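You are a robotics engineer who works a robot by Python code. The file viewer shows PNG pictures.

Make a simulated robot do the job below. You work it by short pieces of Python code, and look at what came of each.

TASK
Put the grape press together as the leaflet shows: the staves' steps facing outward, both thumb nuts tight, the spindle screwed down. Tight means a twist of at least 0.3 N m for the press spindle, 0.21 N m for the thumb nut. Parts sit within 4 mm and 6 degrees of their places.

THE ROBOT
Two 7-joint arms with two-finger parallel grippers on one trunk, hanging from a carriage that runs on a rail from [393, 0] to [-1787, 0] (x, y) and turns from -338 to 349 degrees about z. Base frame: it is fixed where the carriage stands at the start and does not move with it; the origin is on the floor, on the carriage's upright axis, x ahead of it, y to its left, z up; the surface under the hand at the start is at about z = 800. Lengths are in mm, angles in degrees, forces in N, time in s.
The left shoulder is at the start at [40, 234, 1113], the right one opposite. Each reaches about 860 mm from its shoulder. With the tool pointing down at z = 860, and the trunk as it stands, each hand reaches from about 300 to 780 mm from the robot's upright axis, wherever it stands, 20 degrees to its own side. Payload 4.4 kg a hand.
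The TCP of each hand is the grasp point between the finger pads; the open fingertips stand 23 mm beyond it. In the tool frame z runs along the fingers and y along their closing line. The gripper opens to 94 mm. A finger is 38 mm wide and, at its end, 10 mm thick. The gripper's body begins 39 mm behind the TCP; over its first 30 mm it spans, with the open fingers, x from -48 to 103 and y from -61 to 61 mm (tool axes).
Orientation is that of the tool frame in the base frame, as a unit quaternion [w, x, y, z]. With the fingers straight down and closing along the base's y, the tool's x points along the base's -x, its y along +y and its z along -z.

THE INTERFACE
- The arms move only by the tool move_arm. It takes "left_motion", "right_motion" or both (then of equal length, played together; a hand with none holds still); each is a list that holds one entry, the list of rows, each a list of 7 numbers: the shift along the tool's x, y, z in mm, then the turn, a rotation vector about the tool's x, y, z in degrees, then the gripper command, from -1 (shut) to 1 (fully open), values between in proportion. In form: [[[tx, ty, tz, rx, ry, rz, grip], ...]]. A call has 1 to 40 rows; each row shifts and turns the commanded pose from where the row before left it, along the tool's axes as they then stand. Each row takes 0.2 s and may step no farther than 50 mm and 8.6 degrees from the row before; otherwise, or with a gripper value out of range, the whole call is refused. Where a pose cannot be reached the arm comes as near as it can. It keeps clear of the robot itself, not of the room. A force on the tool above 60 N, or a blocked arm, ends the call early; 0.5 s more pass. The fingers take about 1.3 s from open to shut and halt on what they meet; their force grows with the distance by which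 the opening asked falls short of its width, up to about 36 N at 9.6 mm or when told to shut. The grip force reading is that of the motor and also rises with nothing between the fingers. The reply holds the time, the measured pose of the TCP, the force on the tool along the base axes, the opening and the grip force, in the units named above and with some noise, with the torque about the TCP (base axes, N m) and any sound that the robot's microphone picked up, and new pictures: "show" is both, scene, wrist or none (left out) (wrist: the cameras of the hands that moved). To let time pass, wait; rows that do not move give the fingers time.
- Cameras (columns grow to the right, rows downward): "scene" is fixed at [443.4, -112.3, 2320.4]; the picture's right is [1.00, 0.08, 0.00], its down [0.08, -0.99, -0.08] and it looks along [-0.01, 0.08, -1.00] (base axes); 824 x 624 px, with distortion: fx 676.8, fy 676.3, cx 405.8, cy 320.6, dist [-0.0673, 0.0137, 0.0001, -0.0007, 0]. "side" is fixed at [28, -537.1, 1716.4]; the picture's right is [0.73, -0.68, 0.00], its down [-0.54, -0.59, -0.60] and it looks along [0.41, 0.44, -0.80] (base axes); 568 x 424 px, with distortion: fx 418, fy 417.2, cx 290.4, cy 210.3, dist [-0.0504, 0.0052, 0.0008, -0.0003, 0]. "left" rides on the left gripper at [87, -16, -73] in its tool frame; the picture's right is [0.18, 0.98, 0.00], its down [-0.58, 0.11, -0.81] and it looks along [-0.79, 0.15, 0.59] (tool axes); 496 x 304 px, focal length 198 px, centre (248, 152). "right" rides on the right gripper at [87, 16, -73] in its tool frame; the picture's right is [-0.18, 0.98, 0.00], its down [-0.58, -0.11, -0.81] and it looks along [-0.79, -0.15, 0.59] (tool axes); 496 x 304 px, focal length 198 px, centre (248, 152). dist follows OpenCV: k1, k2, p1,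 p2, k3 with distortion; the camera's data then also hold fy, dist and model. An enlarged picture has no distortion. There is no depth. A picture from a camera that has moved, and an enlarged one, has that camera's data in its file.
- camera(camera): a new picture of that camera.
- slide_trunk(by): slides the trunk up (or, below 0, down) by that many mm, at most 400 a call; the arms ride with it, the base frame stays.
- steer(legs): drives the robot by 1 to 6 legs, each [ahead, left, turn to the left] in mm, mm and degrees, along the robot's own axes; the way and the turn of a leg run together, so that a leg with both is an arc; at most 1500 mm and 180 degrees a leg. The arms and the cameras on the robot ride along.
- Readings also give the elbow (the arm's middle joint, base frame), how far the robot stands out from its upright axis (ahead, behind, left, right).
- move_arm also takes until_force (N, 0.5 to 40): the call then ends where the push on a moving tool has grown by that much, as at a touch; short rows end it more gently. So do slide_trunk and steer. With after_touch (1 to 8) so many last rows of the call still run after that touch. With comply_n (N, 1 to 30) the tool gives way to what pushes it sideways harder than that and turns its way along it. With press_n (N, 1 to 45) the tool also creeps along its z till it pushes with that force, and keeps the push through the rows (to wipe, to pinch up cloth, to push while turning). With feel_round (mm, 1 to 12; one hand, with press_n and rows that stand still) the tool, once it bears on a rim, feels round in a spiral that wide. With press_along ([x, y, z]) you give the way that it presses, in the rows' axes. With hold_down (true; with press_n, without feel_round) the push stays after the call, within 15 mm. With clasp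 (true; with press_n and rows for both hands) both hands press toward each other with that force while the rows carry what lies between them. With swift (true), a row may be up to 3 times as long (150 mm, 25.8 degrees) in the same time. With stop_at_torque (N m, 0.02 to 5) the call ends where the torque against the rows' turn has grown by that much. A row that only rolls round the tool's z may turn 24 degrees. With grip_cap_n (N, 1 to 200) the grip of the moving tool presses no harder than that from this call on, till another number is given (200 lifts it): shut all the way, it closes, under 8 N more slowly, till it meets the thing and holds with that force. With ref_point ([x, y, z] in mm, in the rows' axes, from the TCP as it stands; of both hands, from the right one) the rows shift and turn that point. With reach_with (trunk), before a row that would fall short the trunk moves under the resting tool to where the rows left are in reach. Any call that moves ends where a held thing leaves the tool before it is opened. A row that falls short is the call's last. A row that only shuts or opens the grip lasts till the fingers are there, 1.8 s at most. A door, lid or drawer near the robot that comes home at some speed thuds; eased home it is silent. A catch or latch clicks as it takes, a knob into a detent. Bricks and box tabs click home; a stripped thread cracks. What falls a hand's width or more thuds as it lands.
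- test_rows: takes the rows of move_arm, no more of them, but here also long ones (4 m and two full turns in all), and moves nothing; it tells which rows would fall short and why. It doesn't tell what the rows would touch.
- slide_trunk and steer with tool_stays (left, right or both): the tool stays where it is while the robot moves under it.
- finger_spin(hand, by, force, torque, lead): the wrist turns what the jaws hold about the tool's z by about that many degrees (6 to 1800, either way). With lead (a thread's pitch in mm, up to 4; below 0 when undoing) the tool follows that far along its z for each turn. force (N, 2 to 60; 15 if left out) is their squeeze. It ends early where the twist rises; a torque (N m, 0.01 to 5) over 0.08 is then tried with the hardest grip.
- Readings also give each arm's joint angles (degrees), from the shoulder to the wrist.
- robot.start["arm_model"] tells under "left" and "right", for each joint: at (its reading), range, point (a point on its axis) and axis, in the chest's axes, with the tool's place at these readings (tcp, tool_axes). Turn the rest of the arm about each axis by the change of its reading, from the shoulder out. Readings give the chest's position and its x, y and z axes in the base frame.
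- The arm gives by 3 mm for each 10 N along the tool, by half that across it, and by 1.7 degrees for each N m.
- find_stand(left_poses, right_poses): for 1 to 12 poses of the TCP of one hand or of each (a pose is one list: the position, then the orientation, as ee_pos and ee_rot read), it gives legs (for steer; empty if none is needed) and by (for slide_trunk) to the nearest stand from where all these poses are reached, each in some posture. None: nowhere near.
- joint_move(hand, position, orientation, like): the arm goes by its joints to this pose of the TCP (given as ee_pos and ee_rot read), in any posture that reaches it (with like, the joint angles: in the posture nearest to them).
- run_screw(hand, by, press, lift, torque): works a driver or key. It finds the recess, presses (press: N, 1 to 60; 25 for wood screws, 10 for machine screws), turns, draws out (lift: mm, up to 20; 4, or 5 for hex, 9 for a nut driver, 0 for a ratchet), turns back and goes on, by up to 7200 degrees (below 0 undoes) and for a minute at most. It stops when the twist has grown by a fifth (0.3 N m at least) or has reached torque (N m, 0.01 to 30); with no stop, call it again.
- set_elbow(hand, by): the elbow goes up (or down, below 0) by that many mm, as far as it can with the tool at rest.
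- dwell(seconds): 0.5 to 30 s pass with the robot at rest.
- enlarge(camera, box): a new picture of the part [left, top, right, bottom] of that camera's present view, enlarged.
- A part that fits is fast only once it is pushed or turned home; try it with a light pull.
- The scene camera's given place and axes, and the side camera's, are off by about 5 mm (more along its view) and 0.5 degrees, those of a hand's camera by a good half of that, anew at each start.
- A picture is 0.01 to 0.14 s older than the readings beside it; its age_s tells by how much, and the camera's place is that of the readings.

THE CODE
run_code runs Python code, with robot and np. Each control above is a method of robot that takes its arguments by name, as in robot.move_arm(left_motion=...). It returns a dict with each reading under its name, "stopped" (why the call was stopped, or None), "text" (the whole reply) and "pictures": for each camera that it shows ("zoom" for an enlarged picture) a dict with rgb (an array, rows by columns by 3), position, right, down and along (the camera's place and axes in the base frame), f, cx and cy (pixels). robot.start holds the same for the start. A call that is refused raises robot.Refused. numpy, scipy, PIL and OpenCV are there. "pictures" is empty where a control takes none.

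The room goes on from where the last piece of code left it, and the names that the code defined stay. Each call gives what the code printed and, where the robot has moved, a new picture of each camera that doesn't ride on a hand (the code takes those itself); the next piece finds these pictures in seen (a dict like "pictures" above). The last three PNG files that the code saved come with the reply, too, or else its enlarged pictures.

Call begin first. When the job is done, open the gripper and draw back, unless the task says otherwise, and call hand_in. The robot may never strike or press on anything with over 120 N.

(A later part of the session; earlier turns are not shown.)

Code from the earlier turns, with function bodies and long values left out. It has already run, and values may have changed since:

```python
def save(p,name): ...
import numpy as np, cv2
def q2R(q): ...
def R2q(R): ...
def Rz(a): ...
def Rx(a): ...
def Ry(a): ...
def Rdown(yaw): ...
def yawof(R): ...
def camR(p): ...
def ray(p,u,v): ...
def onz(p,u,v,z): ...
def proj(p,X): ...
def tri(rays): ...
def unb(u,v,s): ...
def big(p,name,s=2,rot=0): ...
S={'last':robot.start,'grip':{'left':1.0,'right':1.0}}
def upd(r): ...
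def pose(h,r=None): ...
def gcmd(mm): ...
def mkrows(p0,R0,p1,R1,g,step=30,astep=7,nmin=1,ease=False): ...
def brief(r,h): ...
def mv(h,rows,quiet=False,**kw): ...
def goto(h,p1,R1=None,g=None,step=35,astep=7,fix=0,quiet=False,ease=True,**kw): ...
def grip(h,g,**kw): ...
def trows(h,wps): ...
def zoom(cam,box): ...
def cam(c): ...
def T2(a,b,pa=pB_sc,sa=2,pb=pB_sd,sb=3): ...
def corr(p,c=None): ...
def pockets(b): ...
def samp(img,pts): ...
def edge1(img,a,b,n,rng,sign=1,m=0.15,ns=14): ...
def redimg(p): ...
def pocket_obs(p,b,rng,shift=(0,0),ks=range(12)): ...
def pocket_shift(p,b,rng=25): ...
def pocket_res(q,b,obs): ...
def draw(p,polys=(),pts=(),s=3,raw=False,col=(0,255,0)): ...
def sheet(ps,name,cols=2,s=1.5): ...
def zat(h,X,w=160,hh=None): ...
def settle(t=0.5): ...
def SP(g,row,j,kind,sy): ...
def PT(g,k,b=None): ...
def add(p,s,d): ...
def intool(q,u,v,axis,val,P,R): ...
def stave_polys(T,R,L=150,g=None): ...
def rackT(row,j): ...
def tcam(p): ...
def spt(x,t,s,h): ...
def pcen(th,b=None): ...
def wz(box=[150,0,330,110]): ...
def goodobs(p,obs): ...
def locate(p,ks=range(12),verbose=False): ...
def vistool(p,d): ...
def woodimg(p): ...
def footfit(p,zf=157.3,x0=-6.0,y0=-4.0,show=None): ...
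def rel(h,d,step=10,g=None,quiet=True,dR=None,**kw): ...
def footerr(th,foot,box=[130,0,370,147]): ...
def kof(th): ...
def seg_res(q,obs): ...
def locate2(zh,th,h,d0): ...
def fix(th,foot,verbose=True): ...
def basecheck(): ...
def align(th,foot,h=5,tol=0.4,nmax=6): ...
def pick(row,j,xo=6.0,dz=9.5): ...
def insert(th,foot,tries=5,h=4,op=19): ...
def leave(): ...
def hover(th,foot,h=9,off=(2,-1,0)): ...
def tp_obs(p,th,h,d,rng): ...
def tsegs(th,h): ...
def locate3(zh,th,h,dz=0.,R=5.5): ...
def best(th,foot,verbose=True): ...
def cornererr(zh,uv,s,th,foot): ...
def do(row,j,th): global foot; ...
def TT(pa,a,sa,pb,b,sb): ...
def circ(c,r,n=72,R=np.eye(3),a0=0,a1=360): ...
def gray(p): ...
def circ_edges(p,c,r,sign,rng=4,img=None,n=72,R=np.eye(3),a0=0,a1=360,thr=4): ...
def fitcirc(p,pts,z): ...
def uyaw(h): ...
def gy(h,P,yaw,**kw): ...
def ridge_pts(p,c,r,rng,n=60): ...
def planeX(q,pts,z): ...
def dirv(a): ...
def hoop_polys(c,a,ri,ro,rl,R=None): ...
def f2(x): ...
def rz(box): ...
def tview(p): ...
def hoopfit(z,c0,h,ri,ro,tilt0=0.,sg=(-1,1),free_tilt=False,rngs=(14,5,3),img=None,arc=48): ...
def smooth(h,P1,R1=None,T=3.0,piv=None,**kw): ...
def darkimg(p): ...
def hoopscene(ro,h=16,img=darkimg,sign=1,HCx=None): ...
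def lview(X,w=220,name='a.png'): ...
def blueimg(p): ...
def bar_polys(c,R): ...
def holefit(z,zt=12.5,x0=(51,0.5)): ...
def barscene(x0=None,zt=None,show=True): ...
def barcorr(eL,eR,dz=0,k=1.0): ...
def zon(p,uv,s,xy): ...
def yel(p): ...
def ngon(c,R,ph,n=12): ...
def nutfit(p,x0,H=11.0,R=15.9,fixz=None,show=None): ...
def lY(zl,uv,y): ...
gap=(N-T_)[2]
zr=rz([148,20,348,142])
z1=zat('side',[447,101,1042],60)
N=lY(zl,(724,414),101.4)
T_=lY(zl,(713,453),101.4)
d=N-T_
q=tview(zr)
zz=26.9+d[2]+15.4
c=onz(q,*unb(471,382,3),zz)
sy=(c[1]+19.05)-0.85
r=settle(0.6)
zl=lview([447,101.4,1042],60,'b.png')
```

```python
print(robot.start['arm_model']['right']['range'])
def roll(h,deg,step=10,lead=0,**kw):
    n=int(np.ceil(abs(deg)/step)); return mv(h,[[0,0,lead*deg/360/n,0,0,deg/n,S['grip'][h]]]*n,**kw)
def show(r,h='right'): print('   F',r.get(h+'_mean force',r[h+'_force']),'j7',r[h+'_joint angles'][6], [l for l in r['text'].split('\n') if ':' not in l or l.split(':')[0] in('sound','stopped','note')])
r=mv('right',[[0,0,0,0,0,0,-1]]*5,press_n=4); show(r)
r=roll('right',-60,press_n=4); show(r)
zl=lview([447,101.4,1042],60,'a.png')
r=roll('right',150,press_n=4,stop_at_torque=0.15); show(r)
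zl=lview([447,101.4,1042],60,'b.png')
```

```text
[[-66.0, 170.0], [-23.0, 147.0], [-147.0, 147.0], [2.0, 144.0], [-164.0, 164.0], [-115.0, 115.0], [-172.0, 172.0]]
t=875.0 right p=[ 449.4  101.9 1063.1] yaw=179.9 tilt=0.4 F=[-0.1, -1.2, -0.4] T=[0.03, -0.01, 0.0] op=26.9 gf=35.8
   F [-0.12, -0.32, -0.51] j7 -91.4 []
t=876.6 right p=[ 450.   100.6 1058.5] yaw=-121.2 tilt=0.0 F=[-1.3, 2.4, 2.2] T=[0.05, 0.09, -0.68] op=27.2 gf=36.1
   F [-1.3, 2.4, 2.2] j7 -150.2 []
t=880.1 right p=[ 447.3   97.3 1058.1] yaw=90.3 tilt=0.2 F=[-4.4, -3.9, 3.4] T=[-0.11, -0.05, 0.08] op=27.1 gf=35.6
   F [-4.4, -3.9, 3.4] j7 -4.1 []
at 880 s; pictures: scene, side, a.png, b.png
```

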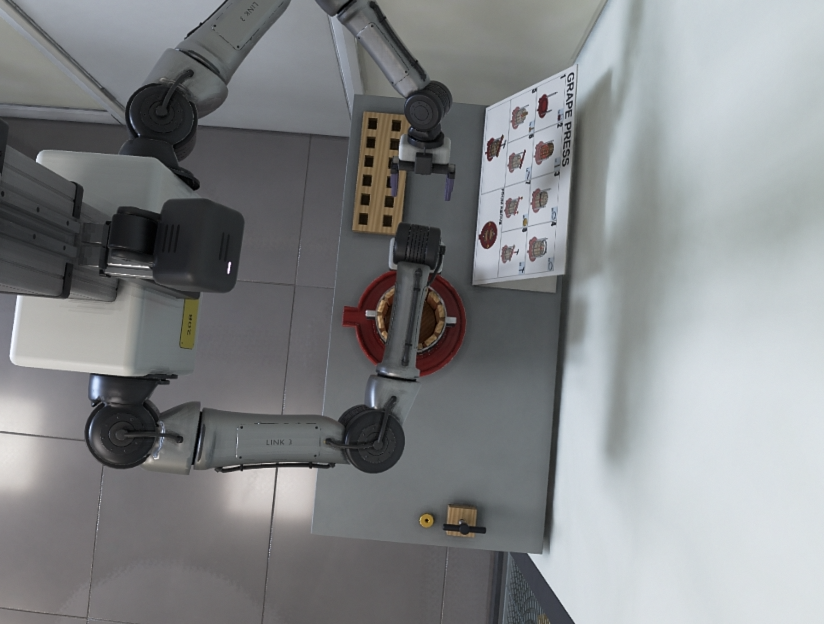

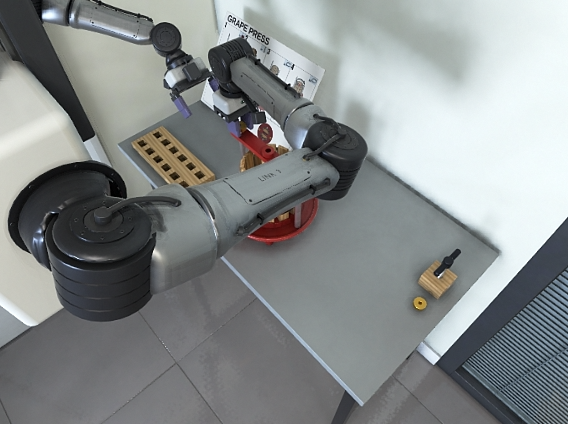

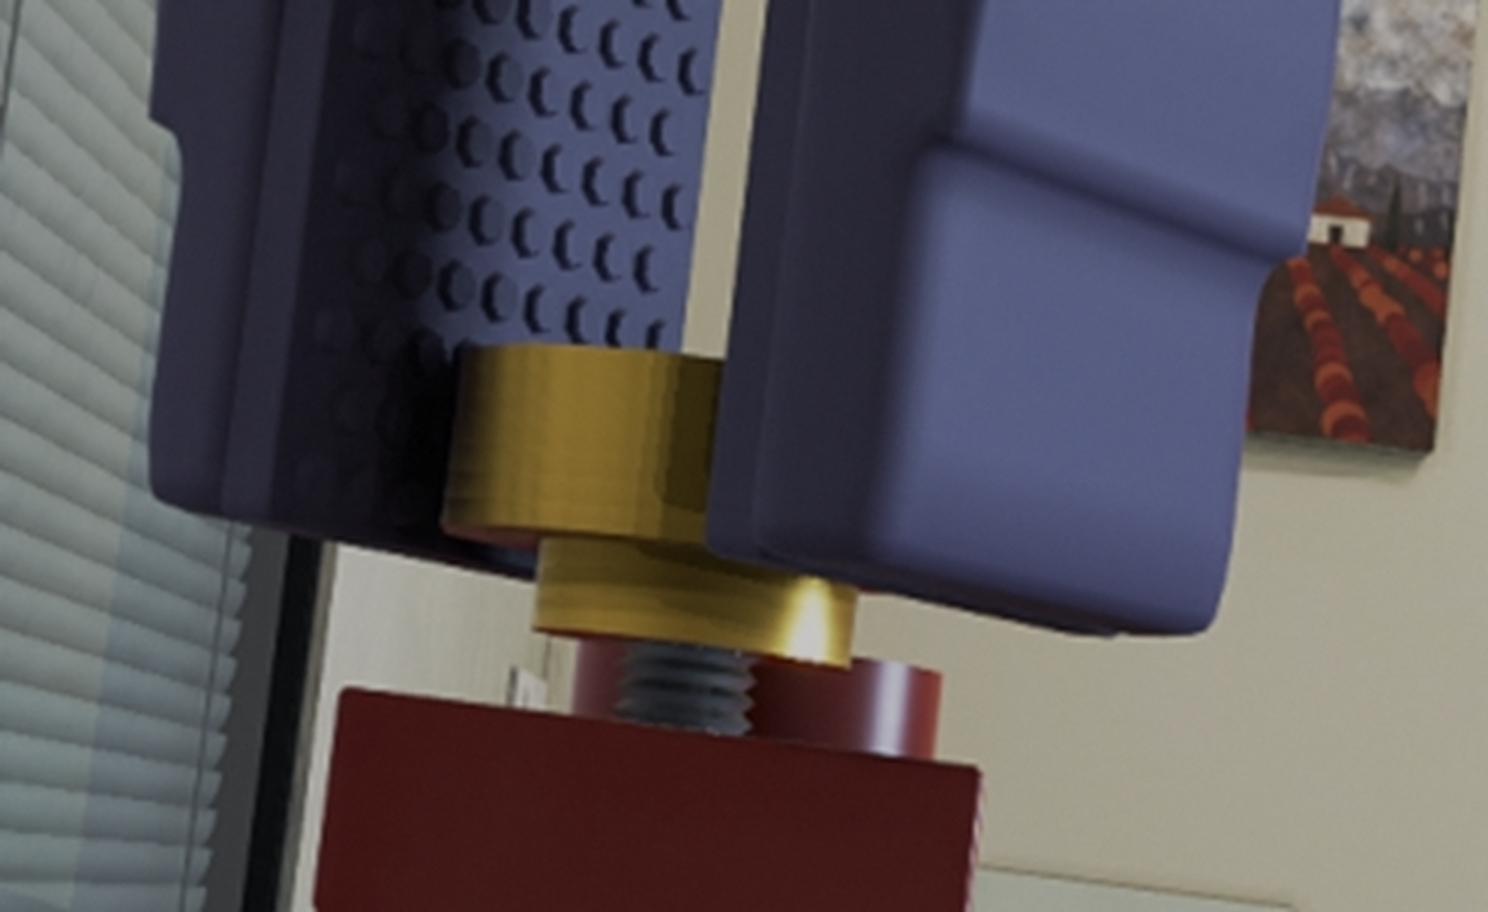

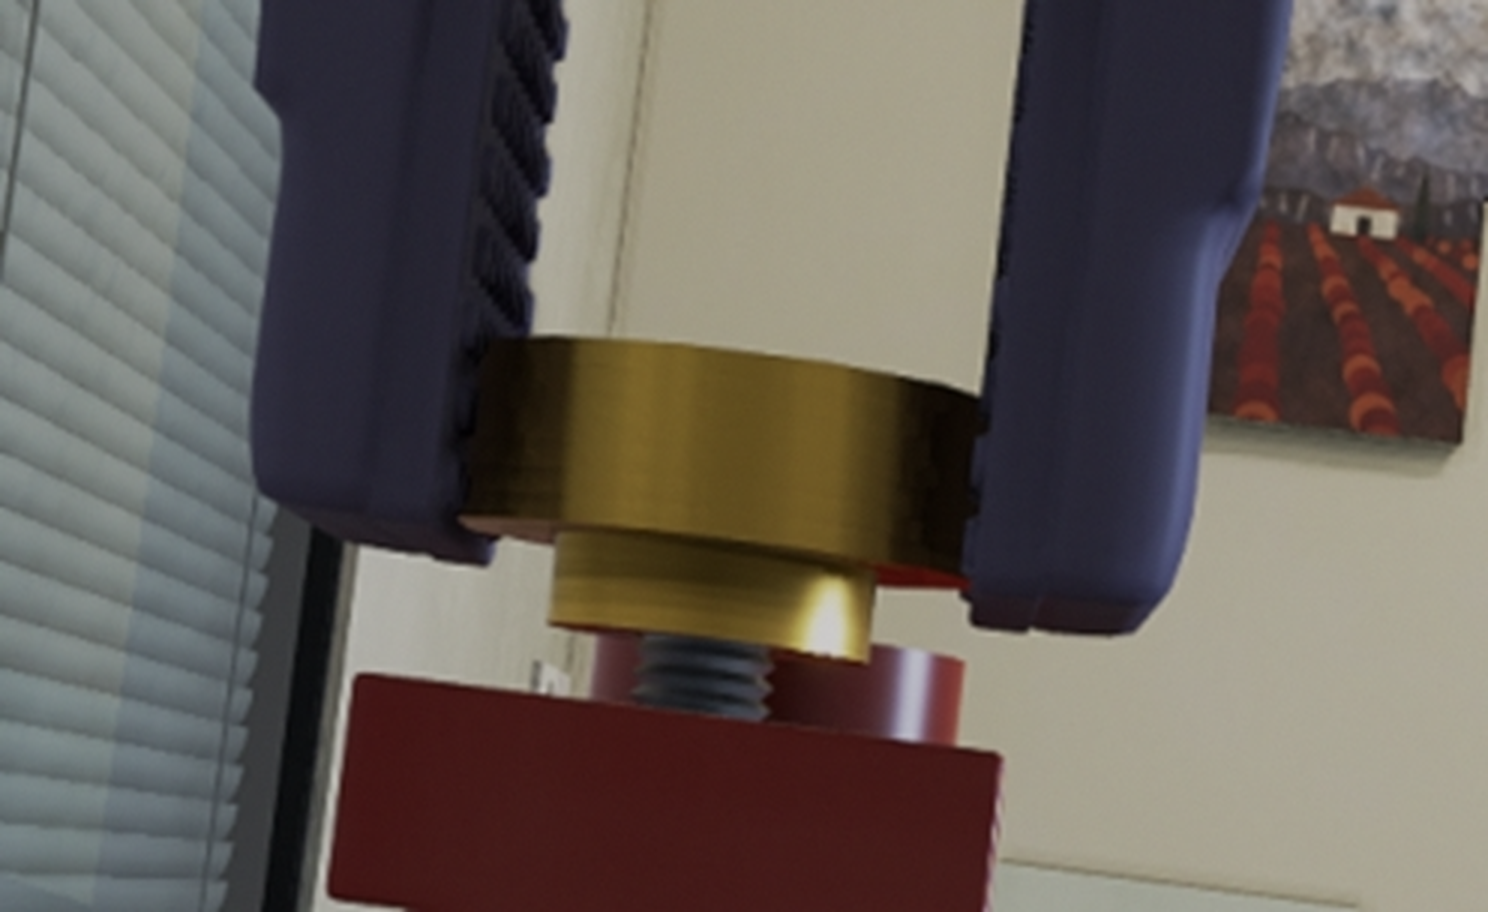

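```python
def relax(h,fz=0.0,n=3,tol=1.0):
    for i in range(n):
        r=settle(0.6); F=np.array(r[h+'_mean force']); F[2]-=fz
        if np.abs(F).max()<tol: break
        rel(h,F*np.array([0.15,0.15,0.25]))
    r=settle(0.6); print('relax',r[h+'_ee_pos'],r[h+'_mean force'],r[h+'_wrist_torque']); return r
relax('right',1.0)
r=roll('right',120,step=8,press_n=3,stop_at_torque=0.15); show(r)
relax('right',0.0)
r=rel('right',[0,0,2.0],step=0.5,until_force=4,quiet=False); r=settle(0.6); print(r['right_mean force'])
zl=lview([447,101.4,1042],60,'a.png')
relax('right',0.0)
zr=rz([148,40,348,162]); big(zr,'b.png',3)
```

```text
relax [447.3, 97.3, 1058.1] [-0.21, -2.83, 0.63] [0.0, 0.01, 0.0]
t=887.5 right p=[ 445.7  100.8 1058.4] yaw=-29.8 tilt=0.5 F=[-4.7, 2.7, 2.6] T=[-0.07, 0.04, 0.05] op=26.9 gf=35.6
   F [-4.7, 2.7, 2.6] j7 109.5 []
relax [445.7, 100.8, 1058.4] [-2.36, 1.79, 3.09] [-0.06, 0.04, 0.0]
t=892.4 right p=[ 445.7  100.8 1058.4] yaw=-30.0 tilt=0.5 F=[-4.0, 2.1, -0.5] T=[-0.08, 0.09, 0.01] op=26.9 gf=35.7 STOP:stopped in row 3 (right hand): the force on the tool changed by as much as was asked; the commanded pose now lies on the row's line, as far along as the tool got
[-3.13, 2.2, 0.12]
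relax [445.7, 100.8, 1058.4] [-0.62, 0.26, -0.07] [-0.02, 0.04, -0.01]
at 896 s; pictures: scene, side, a.png, b.png
```

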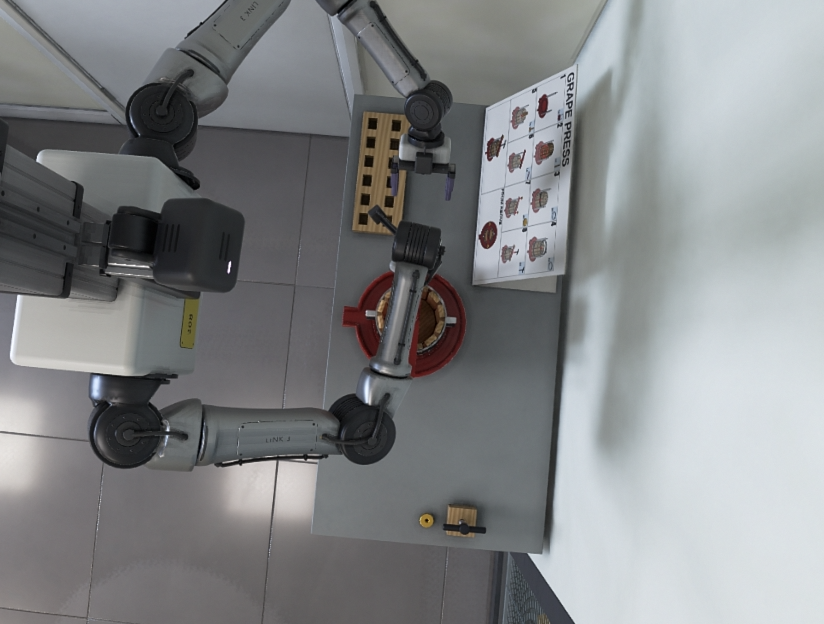

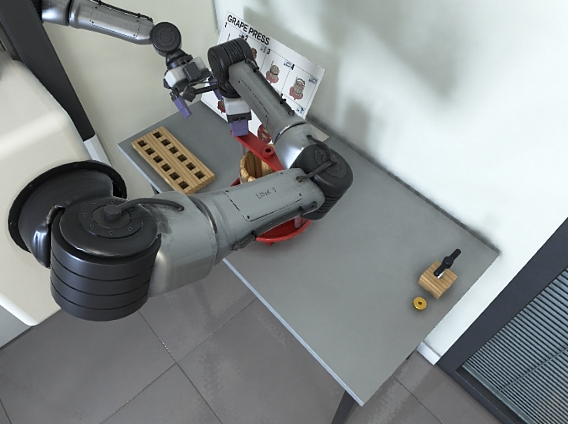

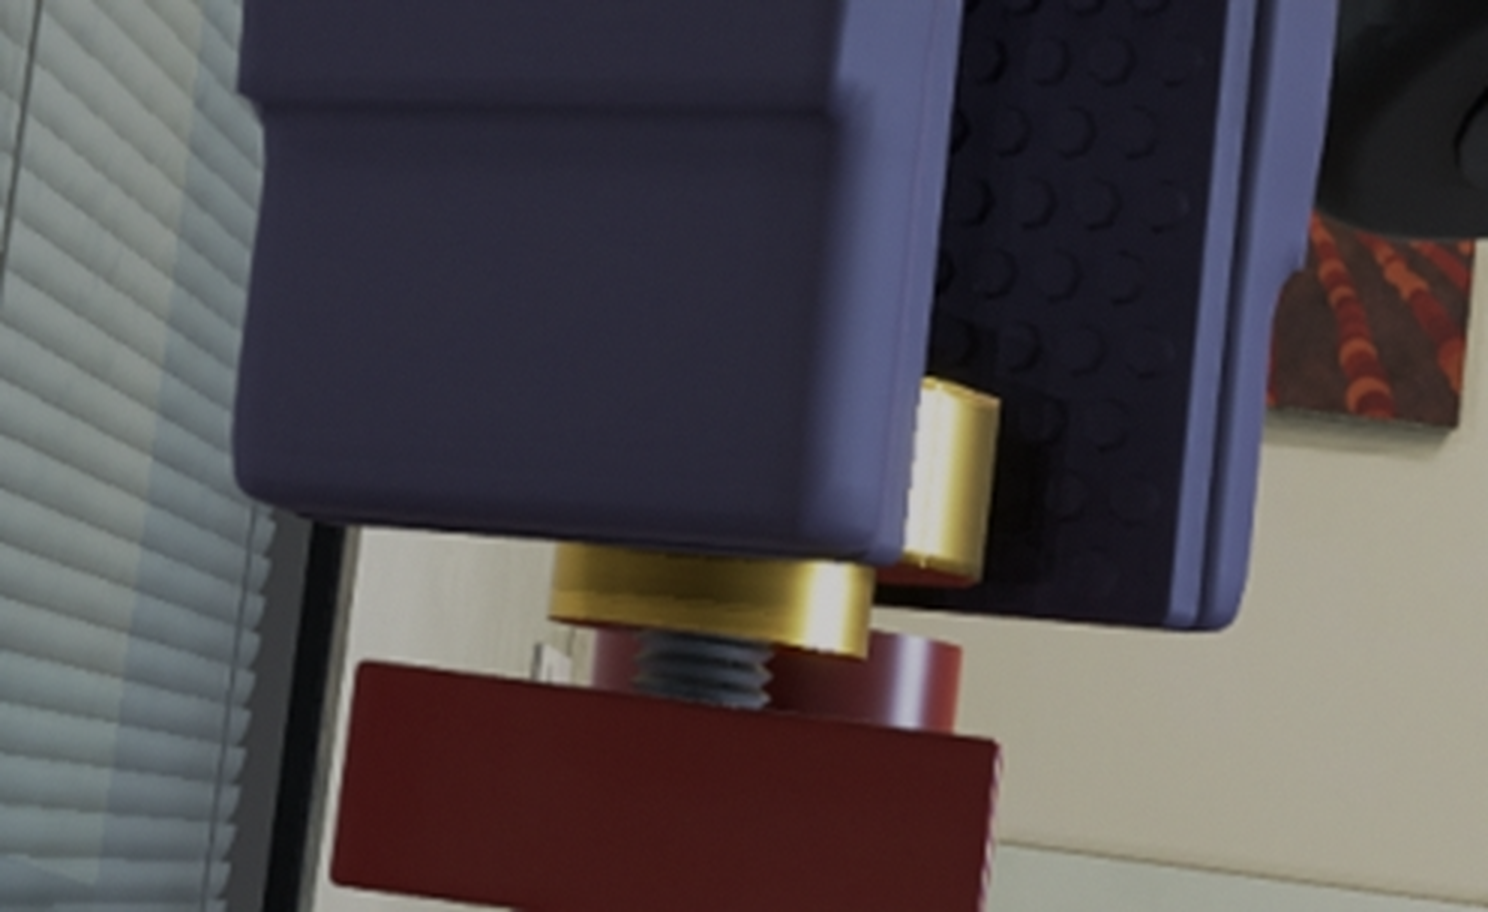

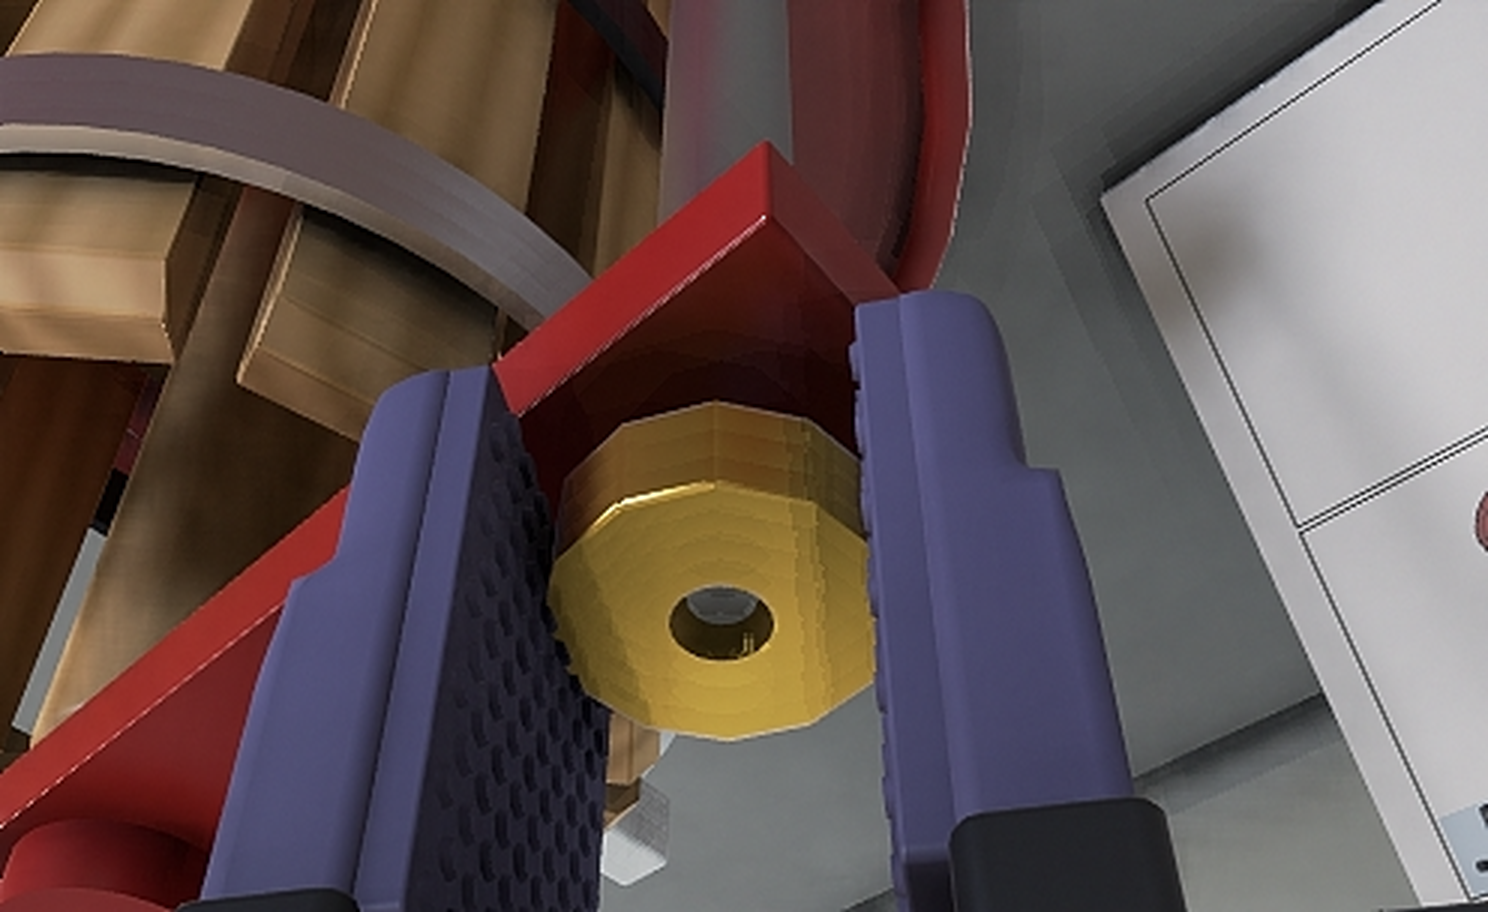

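```python
r=grip('right',gcmd(42))
r=roll('right',-120,step=15); settle(0.5)
def nutcenter(n=3,ztop=10.5,show='a.png'):
    for i in range(n):
        zr=rz([148,40,348,162]); x,e=nutfit(zr,[0,0.8,ztop,15],H=10.3,R=15.0,show=show); print('nut in tool',x,e)
        d=np.array([x[0]+0.2,x[1]-0.8,x[2]-ztop])
        if i==n-1 or (np.abs(d[:2]).max()<0.45 and abs(d[2])<0.9): break
        mv('right',[[*map(float,d),0,0,0,S['grip']['right']]],quiet=True); settle(0.5)
    return x
x=nutcenter()
zl=lview([447,101.4,1042],70,'b.png')
```

```text
t=897.2 right p=[ 445.7  100.8 1058.4] yaw=-30.0 tilt=0.2 F=[-0.6, -0.6, 0.4] T=[-0.01, 0.0, 0.01] op=42.0 gf=0.2
t=899.3 right p=[ 445.8  100.6 1058.3] yaw=90.0 tilt=0.1 F=[0.6, -0.4, -0.3] T=[0.0, 0.0, -0.02] op=42.0 gf=0.1
nut in tool [ 1.34 -0.77  9.69  8.9 ] 14.27
nut in tool [ 0.14  0.8  10.81  8.8 ] 12.48
at 901 s; pictures: scene, side, a.png, b.png
```

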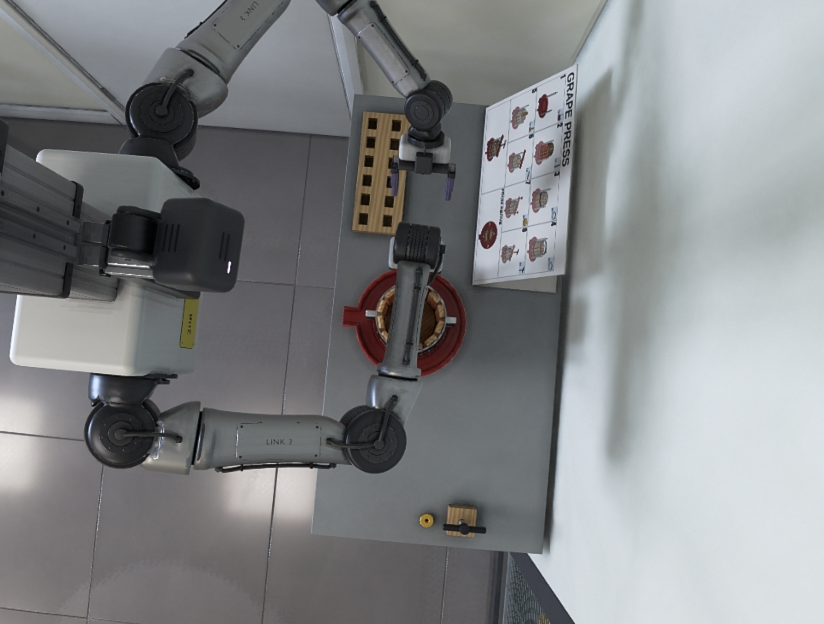

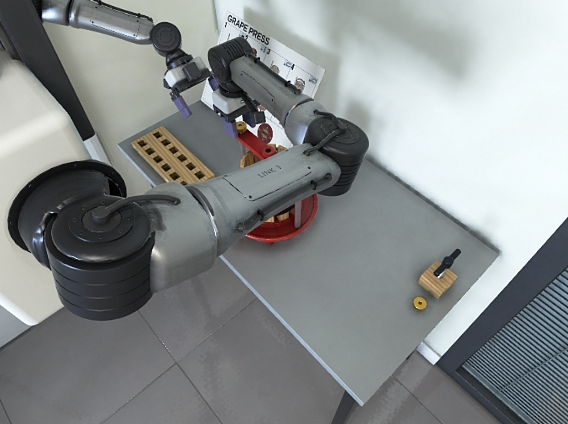

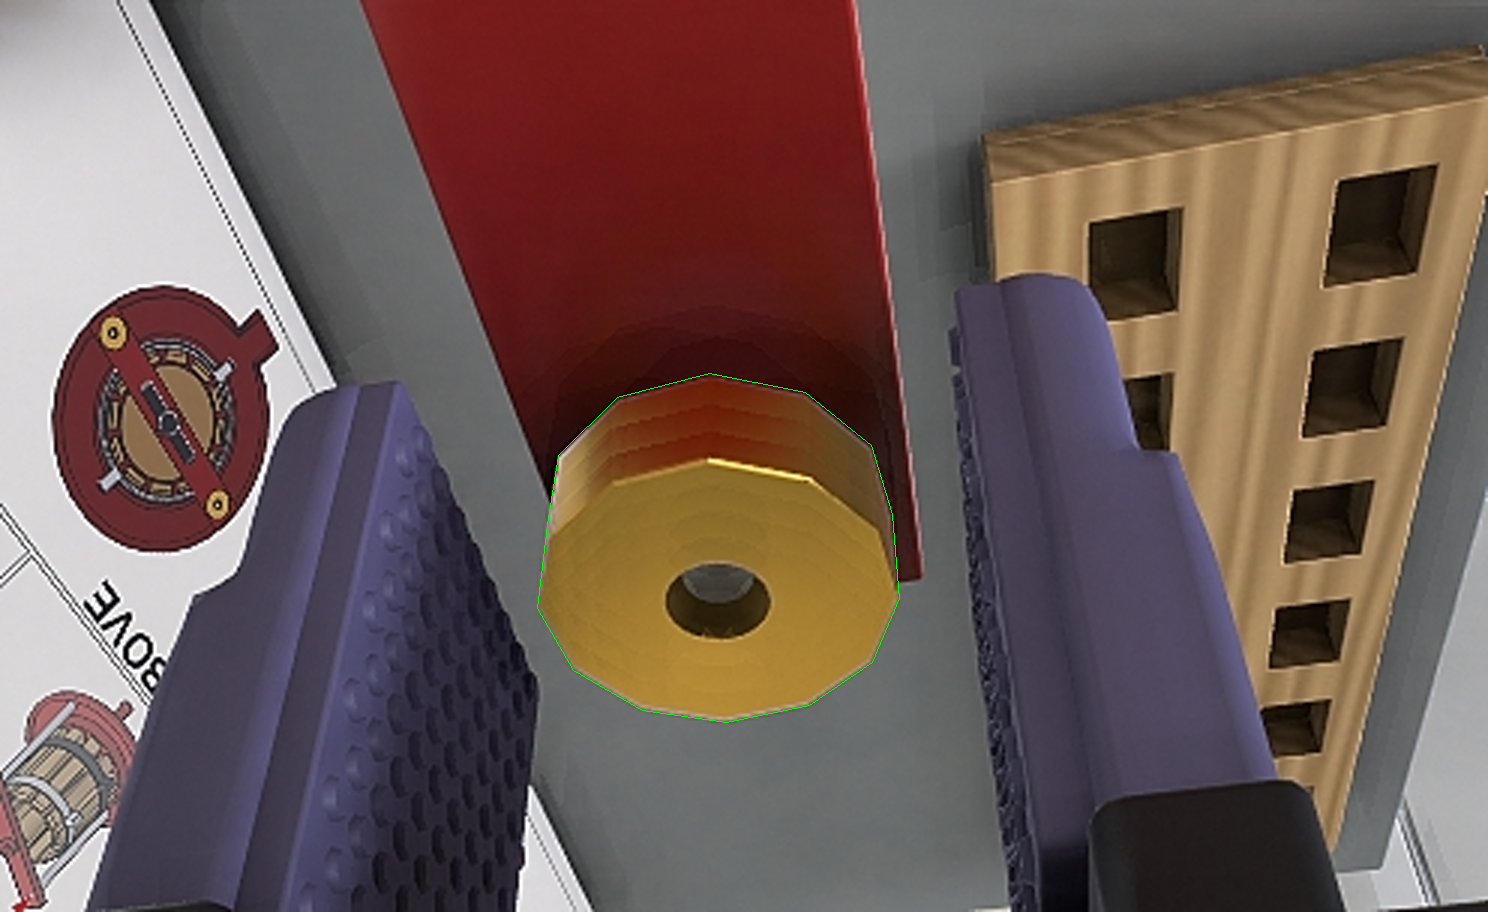

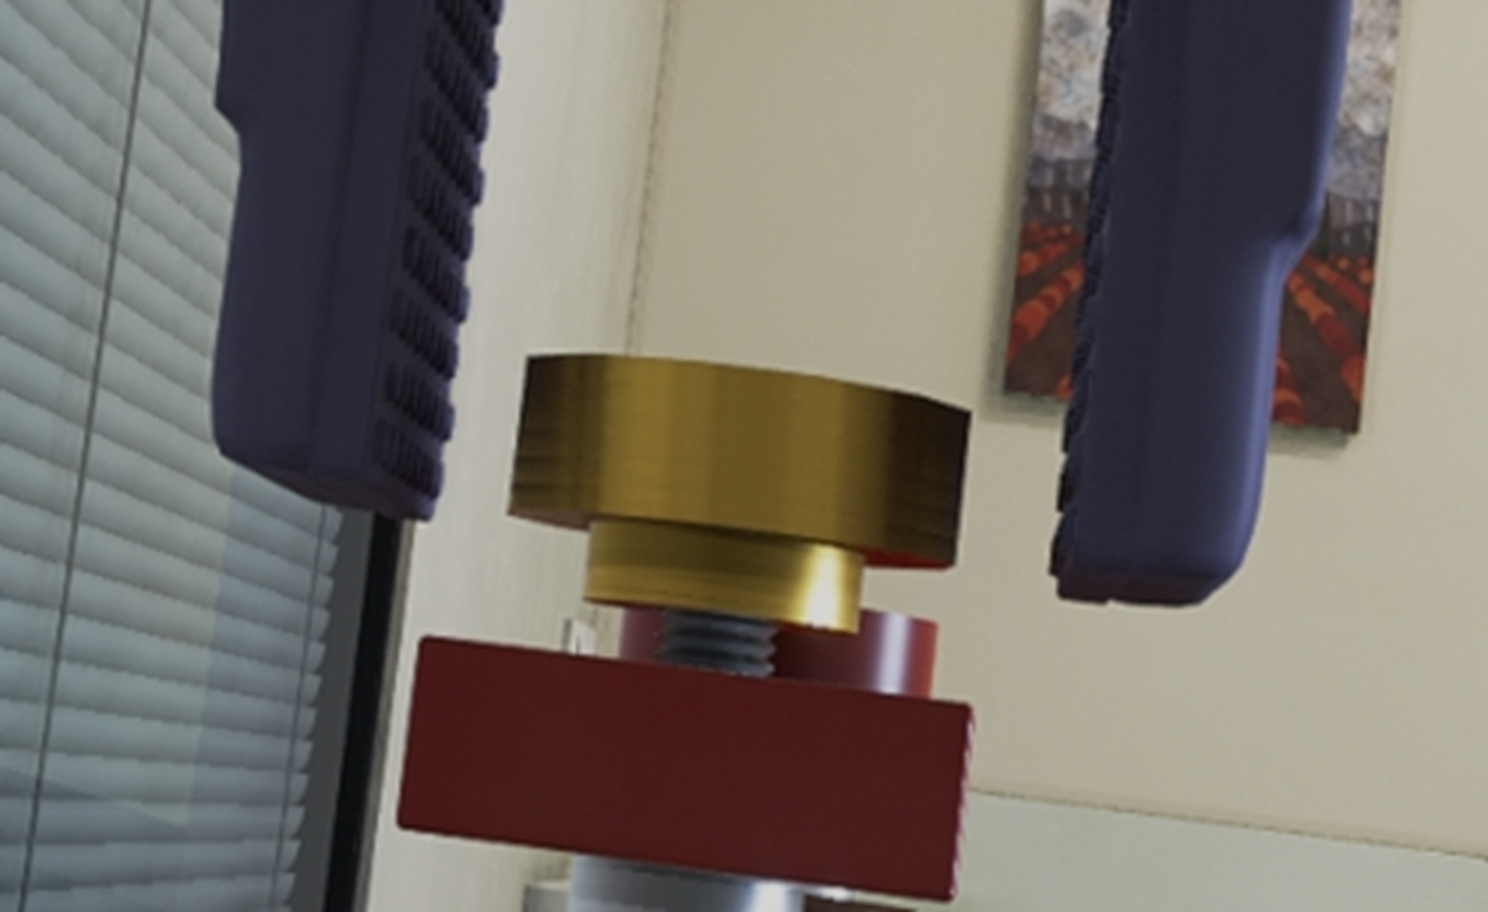

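```python
r=upd(robot.finger_spin(hand='right',by=720,force=15,lead=1.25,torque=0.3)); print(r['text'])
zl=lview([447,101.4,1042],70,'b.png')
x=nutcenter(1)
```

```text
t: 950.3
left_ee_pos: [447.3, 260.7, 1031.3]
left_ee_rot: [0.27, 0.655, 0.653, -0.268]
left_force: [0.6, -0.2, 1.0]
left_mean force: [-0.12, -0.02, -0.23]
left_wrist_torque: [0.0, 0.03, 0.01]
left_opening: 94.0
left_finger_force: 0.0
left_joint angles: [71.2, 66.0, -97.1, 107.1, 120.6, -44.6, -72.3]
left_elbow: [210.5, 565.1, 1264.7]
right_ee_pos: [447.6, 100.6, 1055.1]
right_ee_rot: [0.002, -0.703, 0.711, 0.002]
right_force: [-1.2, 0.3, -1.1]
right_mean force: [-0.23, -0.15, -0.12]
right_wrist_torque: [-0.01, -0.04, -0.02]
right_opening: 44.9
right_finger_force: 0.1
right_joint angles: [66.8, 2.6, -80.7, 90.4, 66.7, -97.4, -4.9]
right_elbow: [384.4, -220.9, 1185.7]
trunk travel left (down, up): [-466.0, 304.0]
robot x, y, heading: [0.8, 2.2, -0.1]
stands out: [508.0, 94.0, 637.0, 298.0]
chest position: [-0.1, -1.1, 1329.3]
chest axes: [[1.0, 0.0, 0.0], [0.0, 1.0, 0.0], [0.0, 0.0, 1.0]]
fingers rolled: 720.0
strokes: 6
nut in tool [ 0.75  0.8  10.13  9.55] 11.24
at 950 s; pictures: scene, side, b.png, a.png
```

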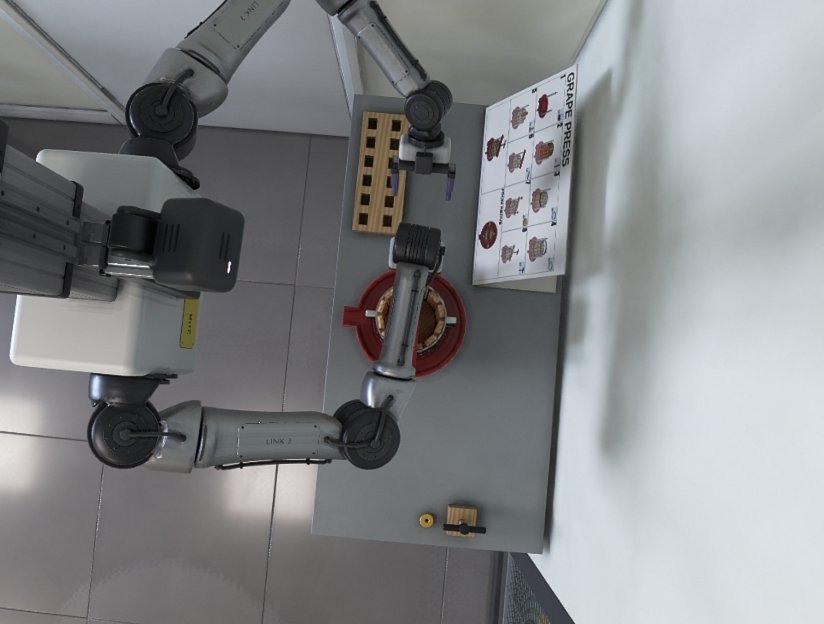

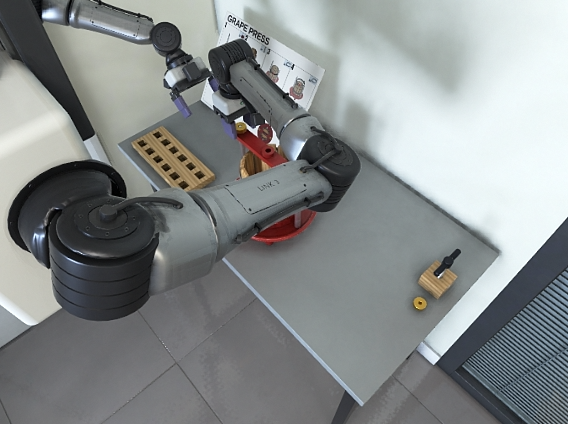

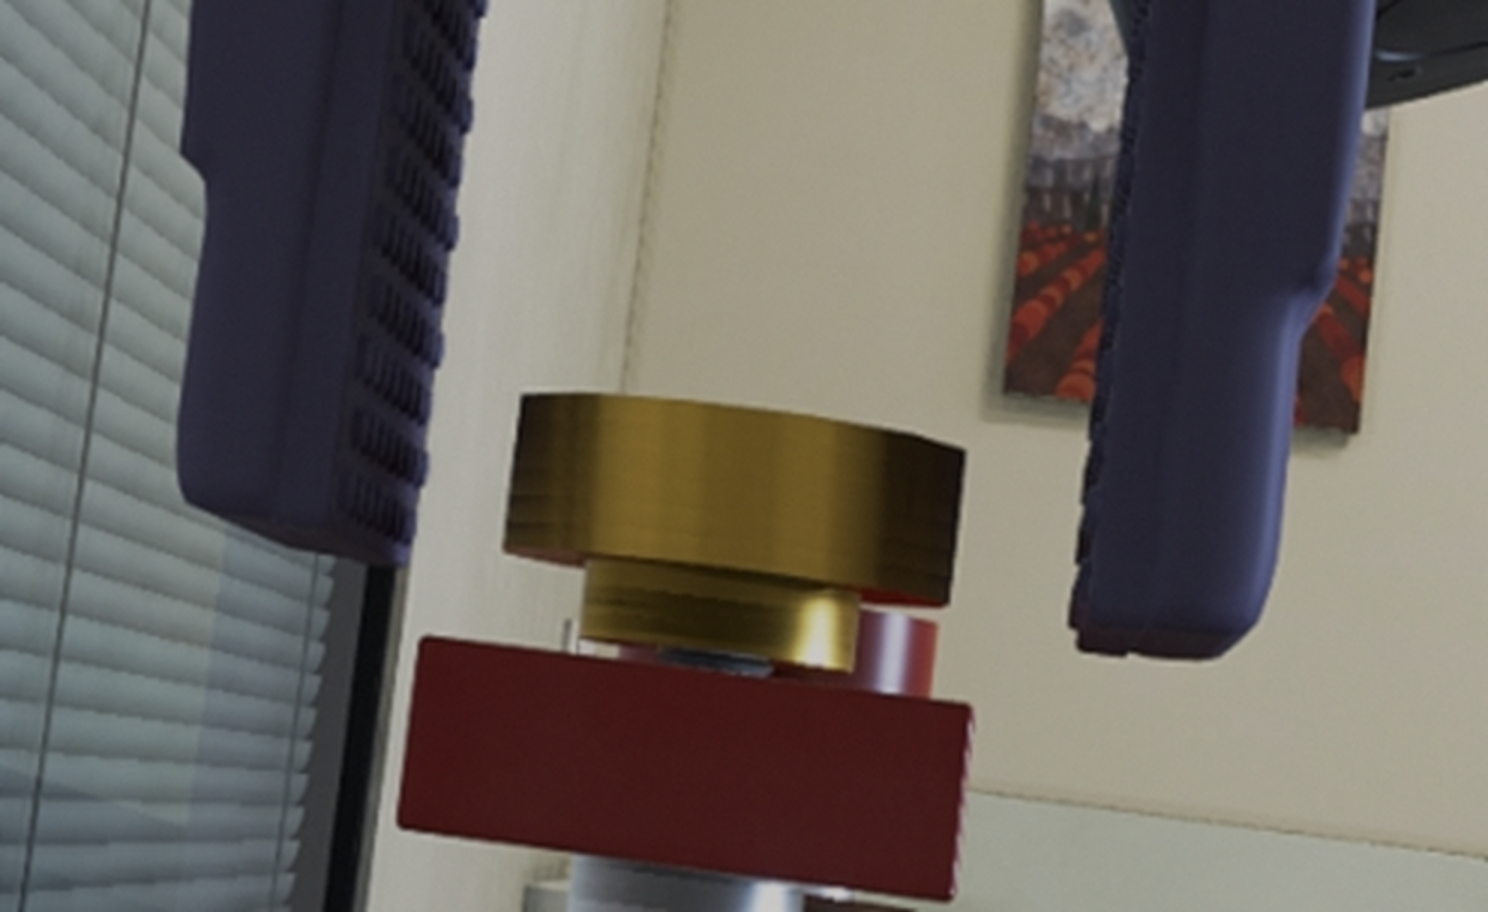

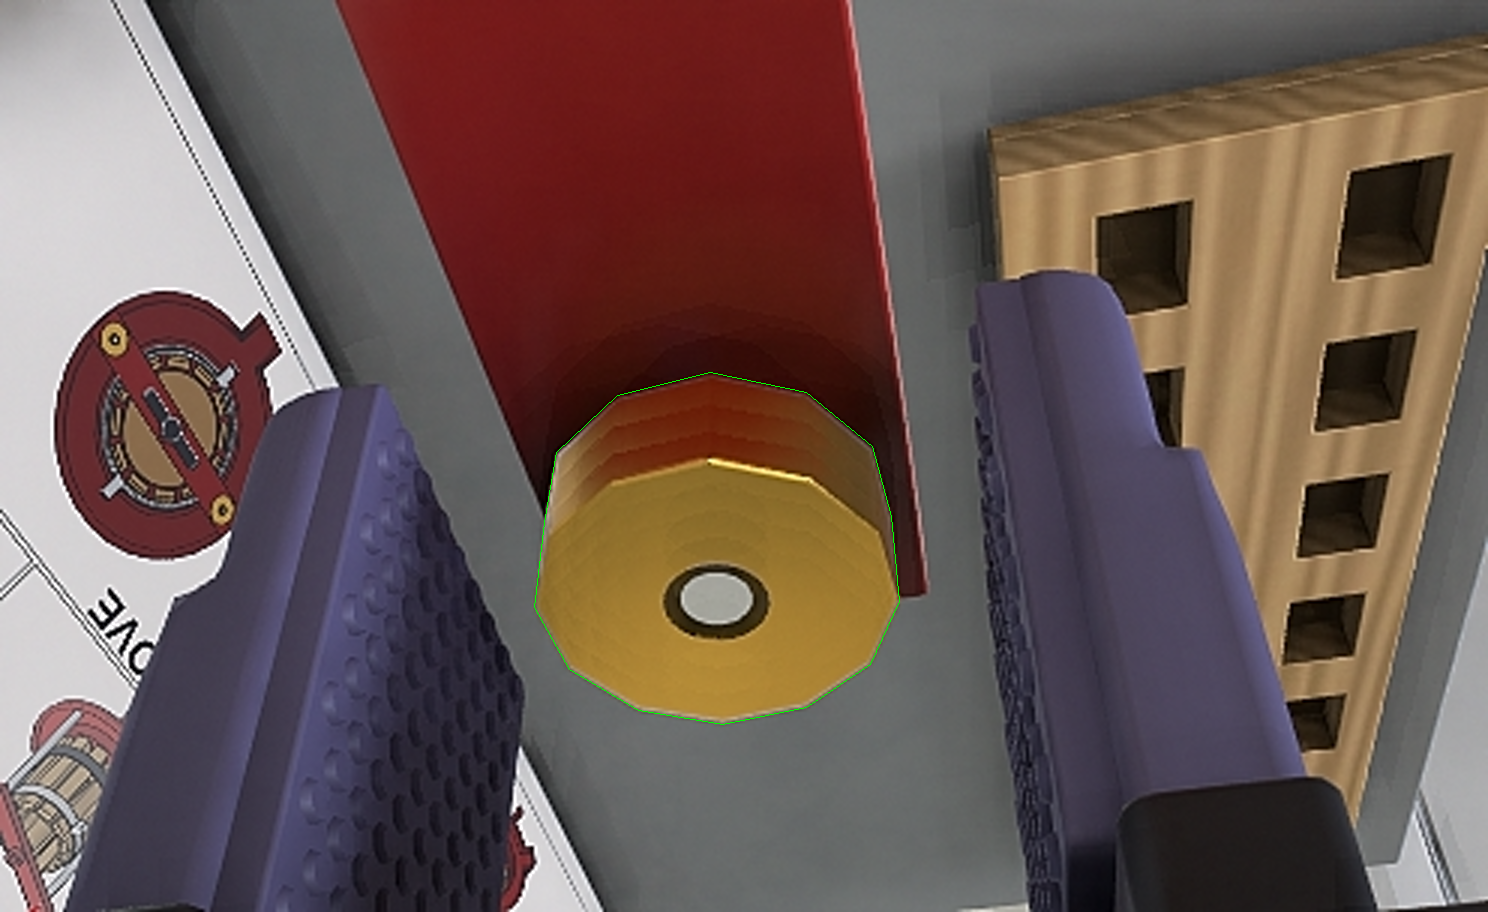

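```python
mv('right',[[0.7,0,-0.3,0,0,0,gcmd(44.9)]],quiet=True)
r=upd(robot.finger_spin(hand='right',by=720,force=15,lead=1.25,torque=0.3))
def tail(r): print([l for l in r['text'].split('\n') if not l.startswith(('left_','chest','stands','robot x','trunk'))])
tail(r)
zl=lview([447,101.4,1042],70,'b.png')
x=nutcenter(1)
```

```text
['t: 989.6', 'right_ee_pos: [448.4, 99.6, 1054.9]', 'right_ee_rot: [0.0, 0.295, 0.955, 0.002]', 'right_force: [0.0, -0.3, 0.5]', 'right_mean force: [0.05, 0.29, 0.32]', 'right_wrist_torque: [0.05, -0.03, 0.01]', 'right_opening: 44.9', 'right_finger_force: 0.0', 'right_joint angles: [53.0, -1.7, -64.3, 90.4, 50.0, -111.3, 109.9]', 'right_elbow: [347.7, -195.1, 1115.1]', 'fingers rolled: 503.0', 'strokes: 5', 'stopped: the twist at the wrist rose to the torque asked for']
nut in tool [ 0.28  0.67 10.51 23.3 ] 1.1
at 990 s; pictures: scene, side, b.png, a.png
```

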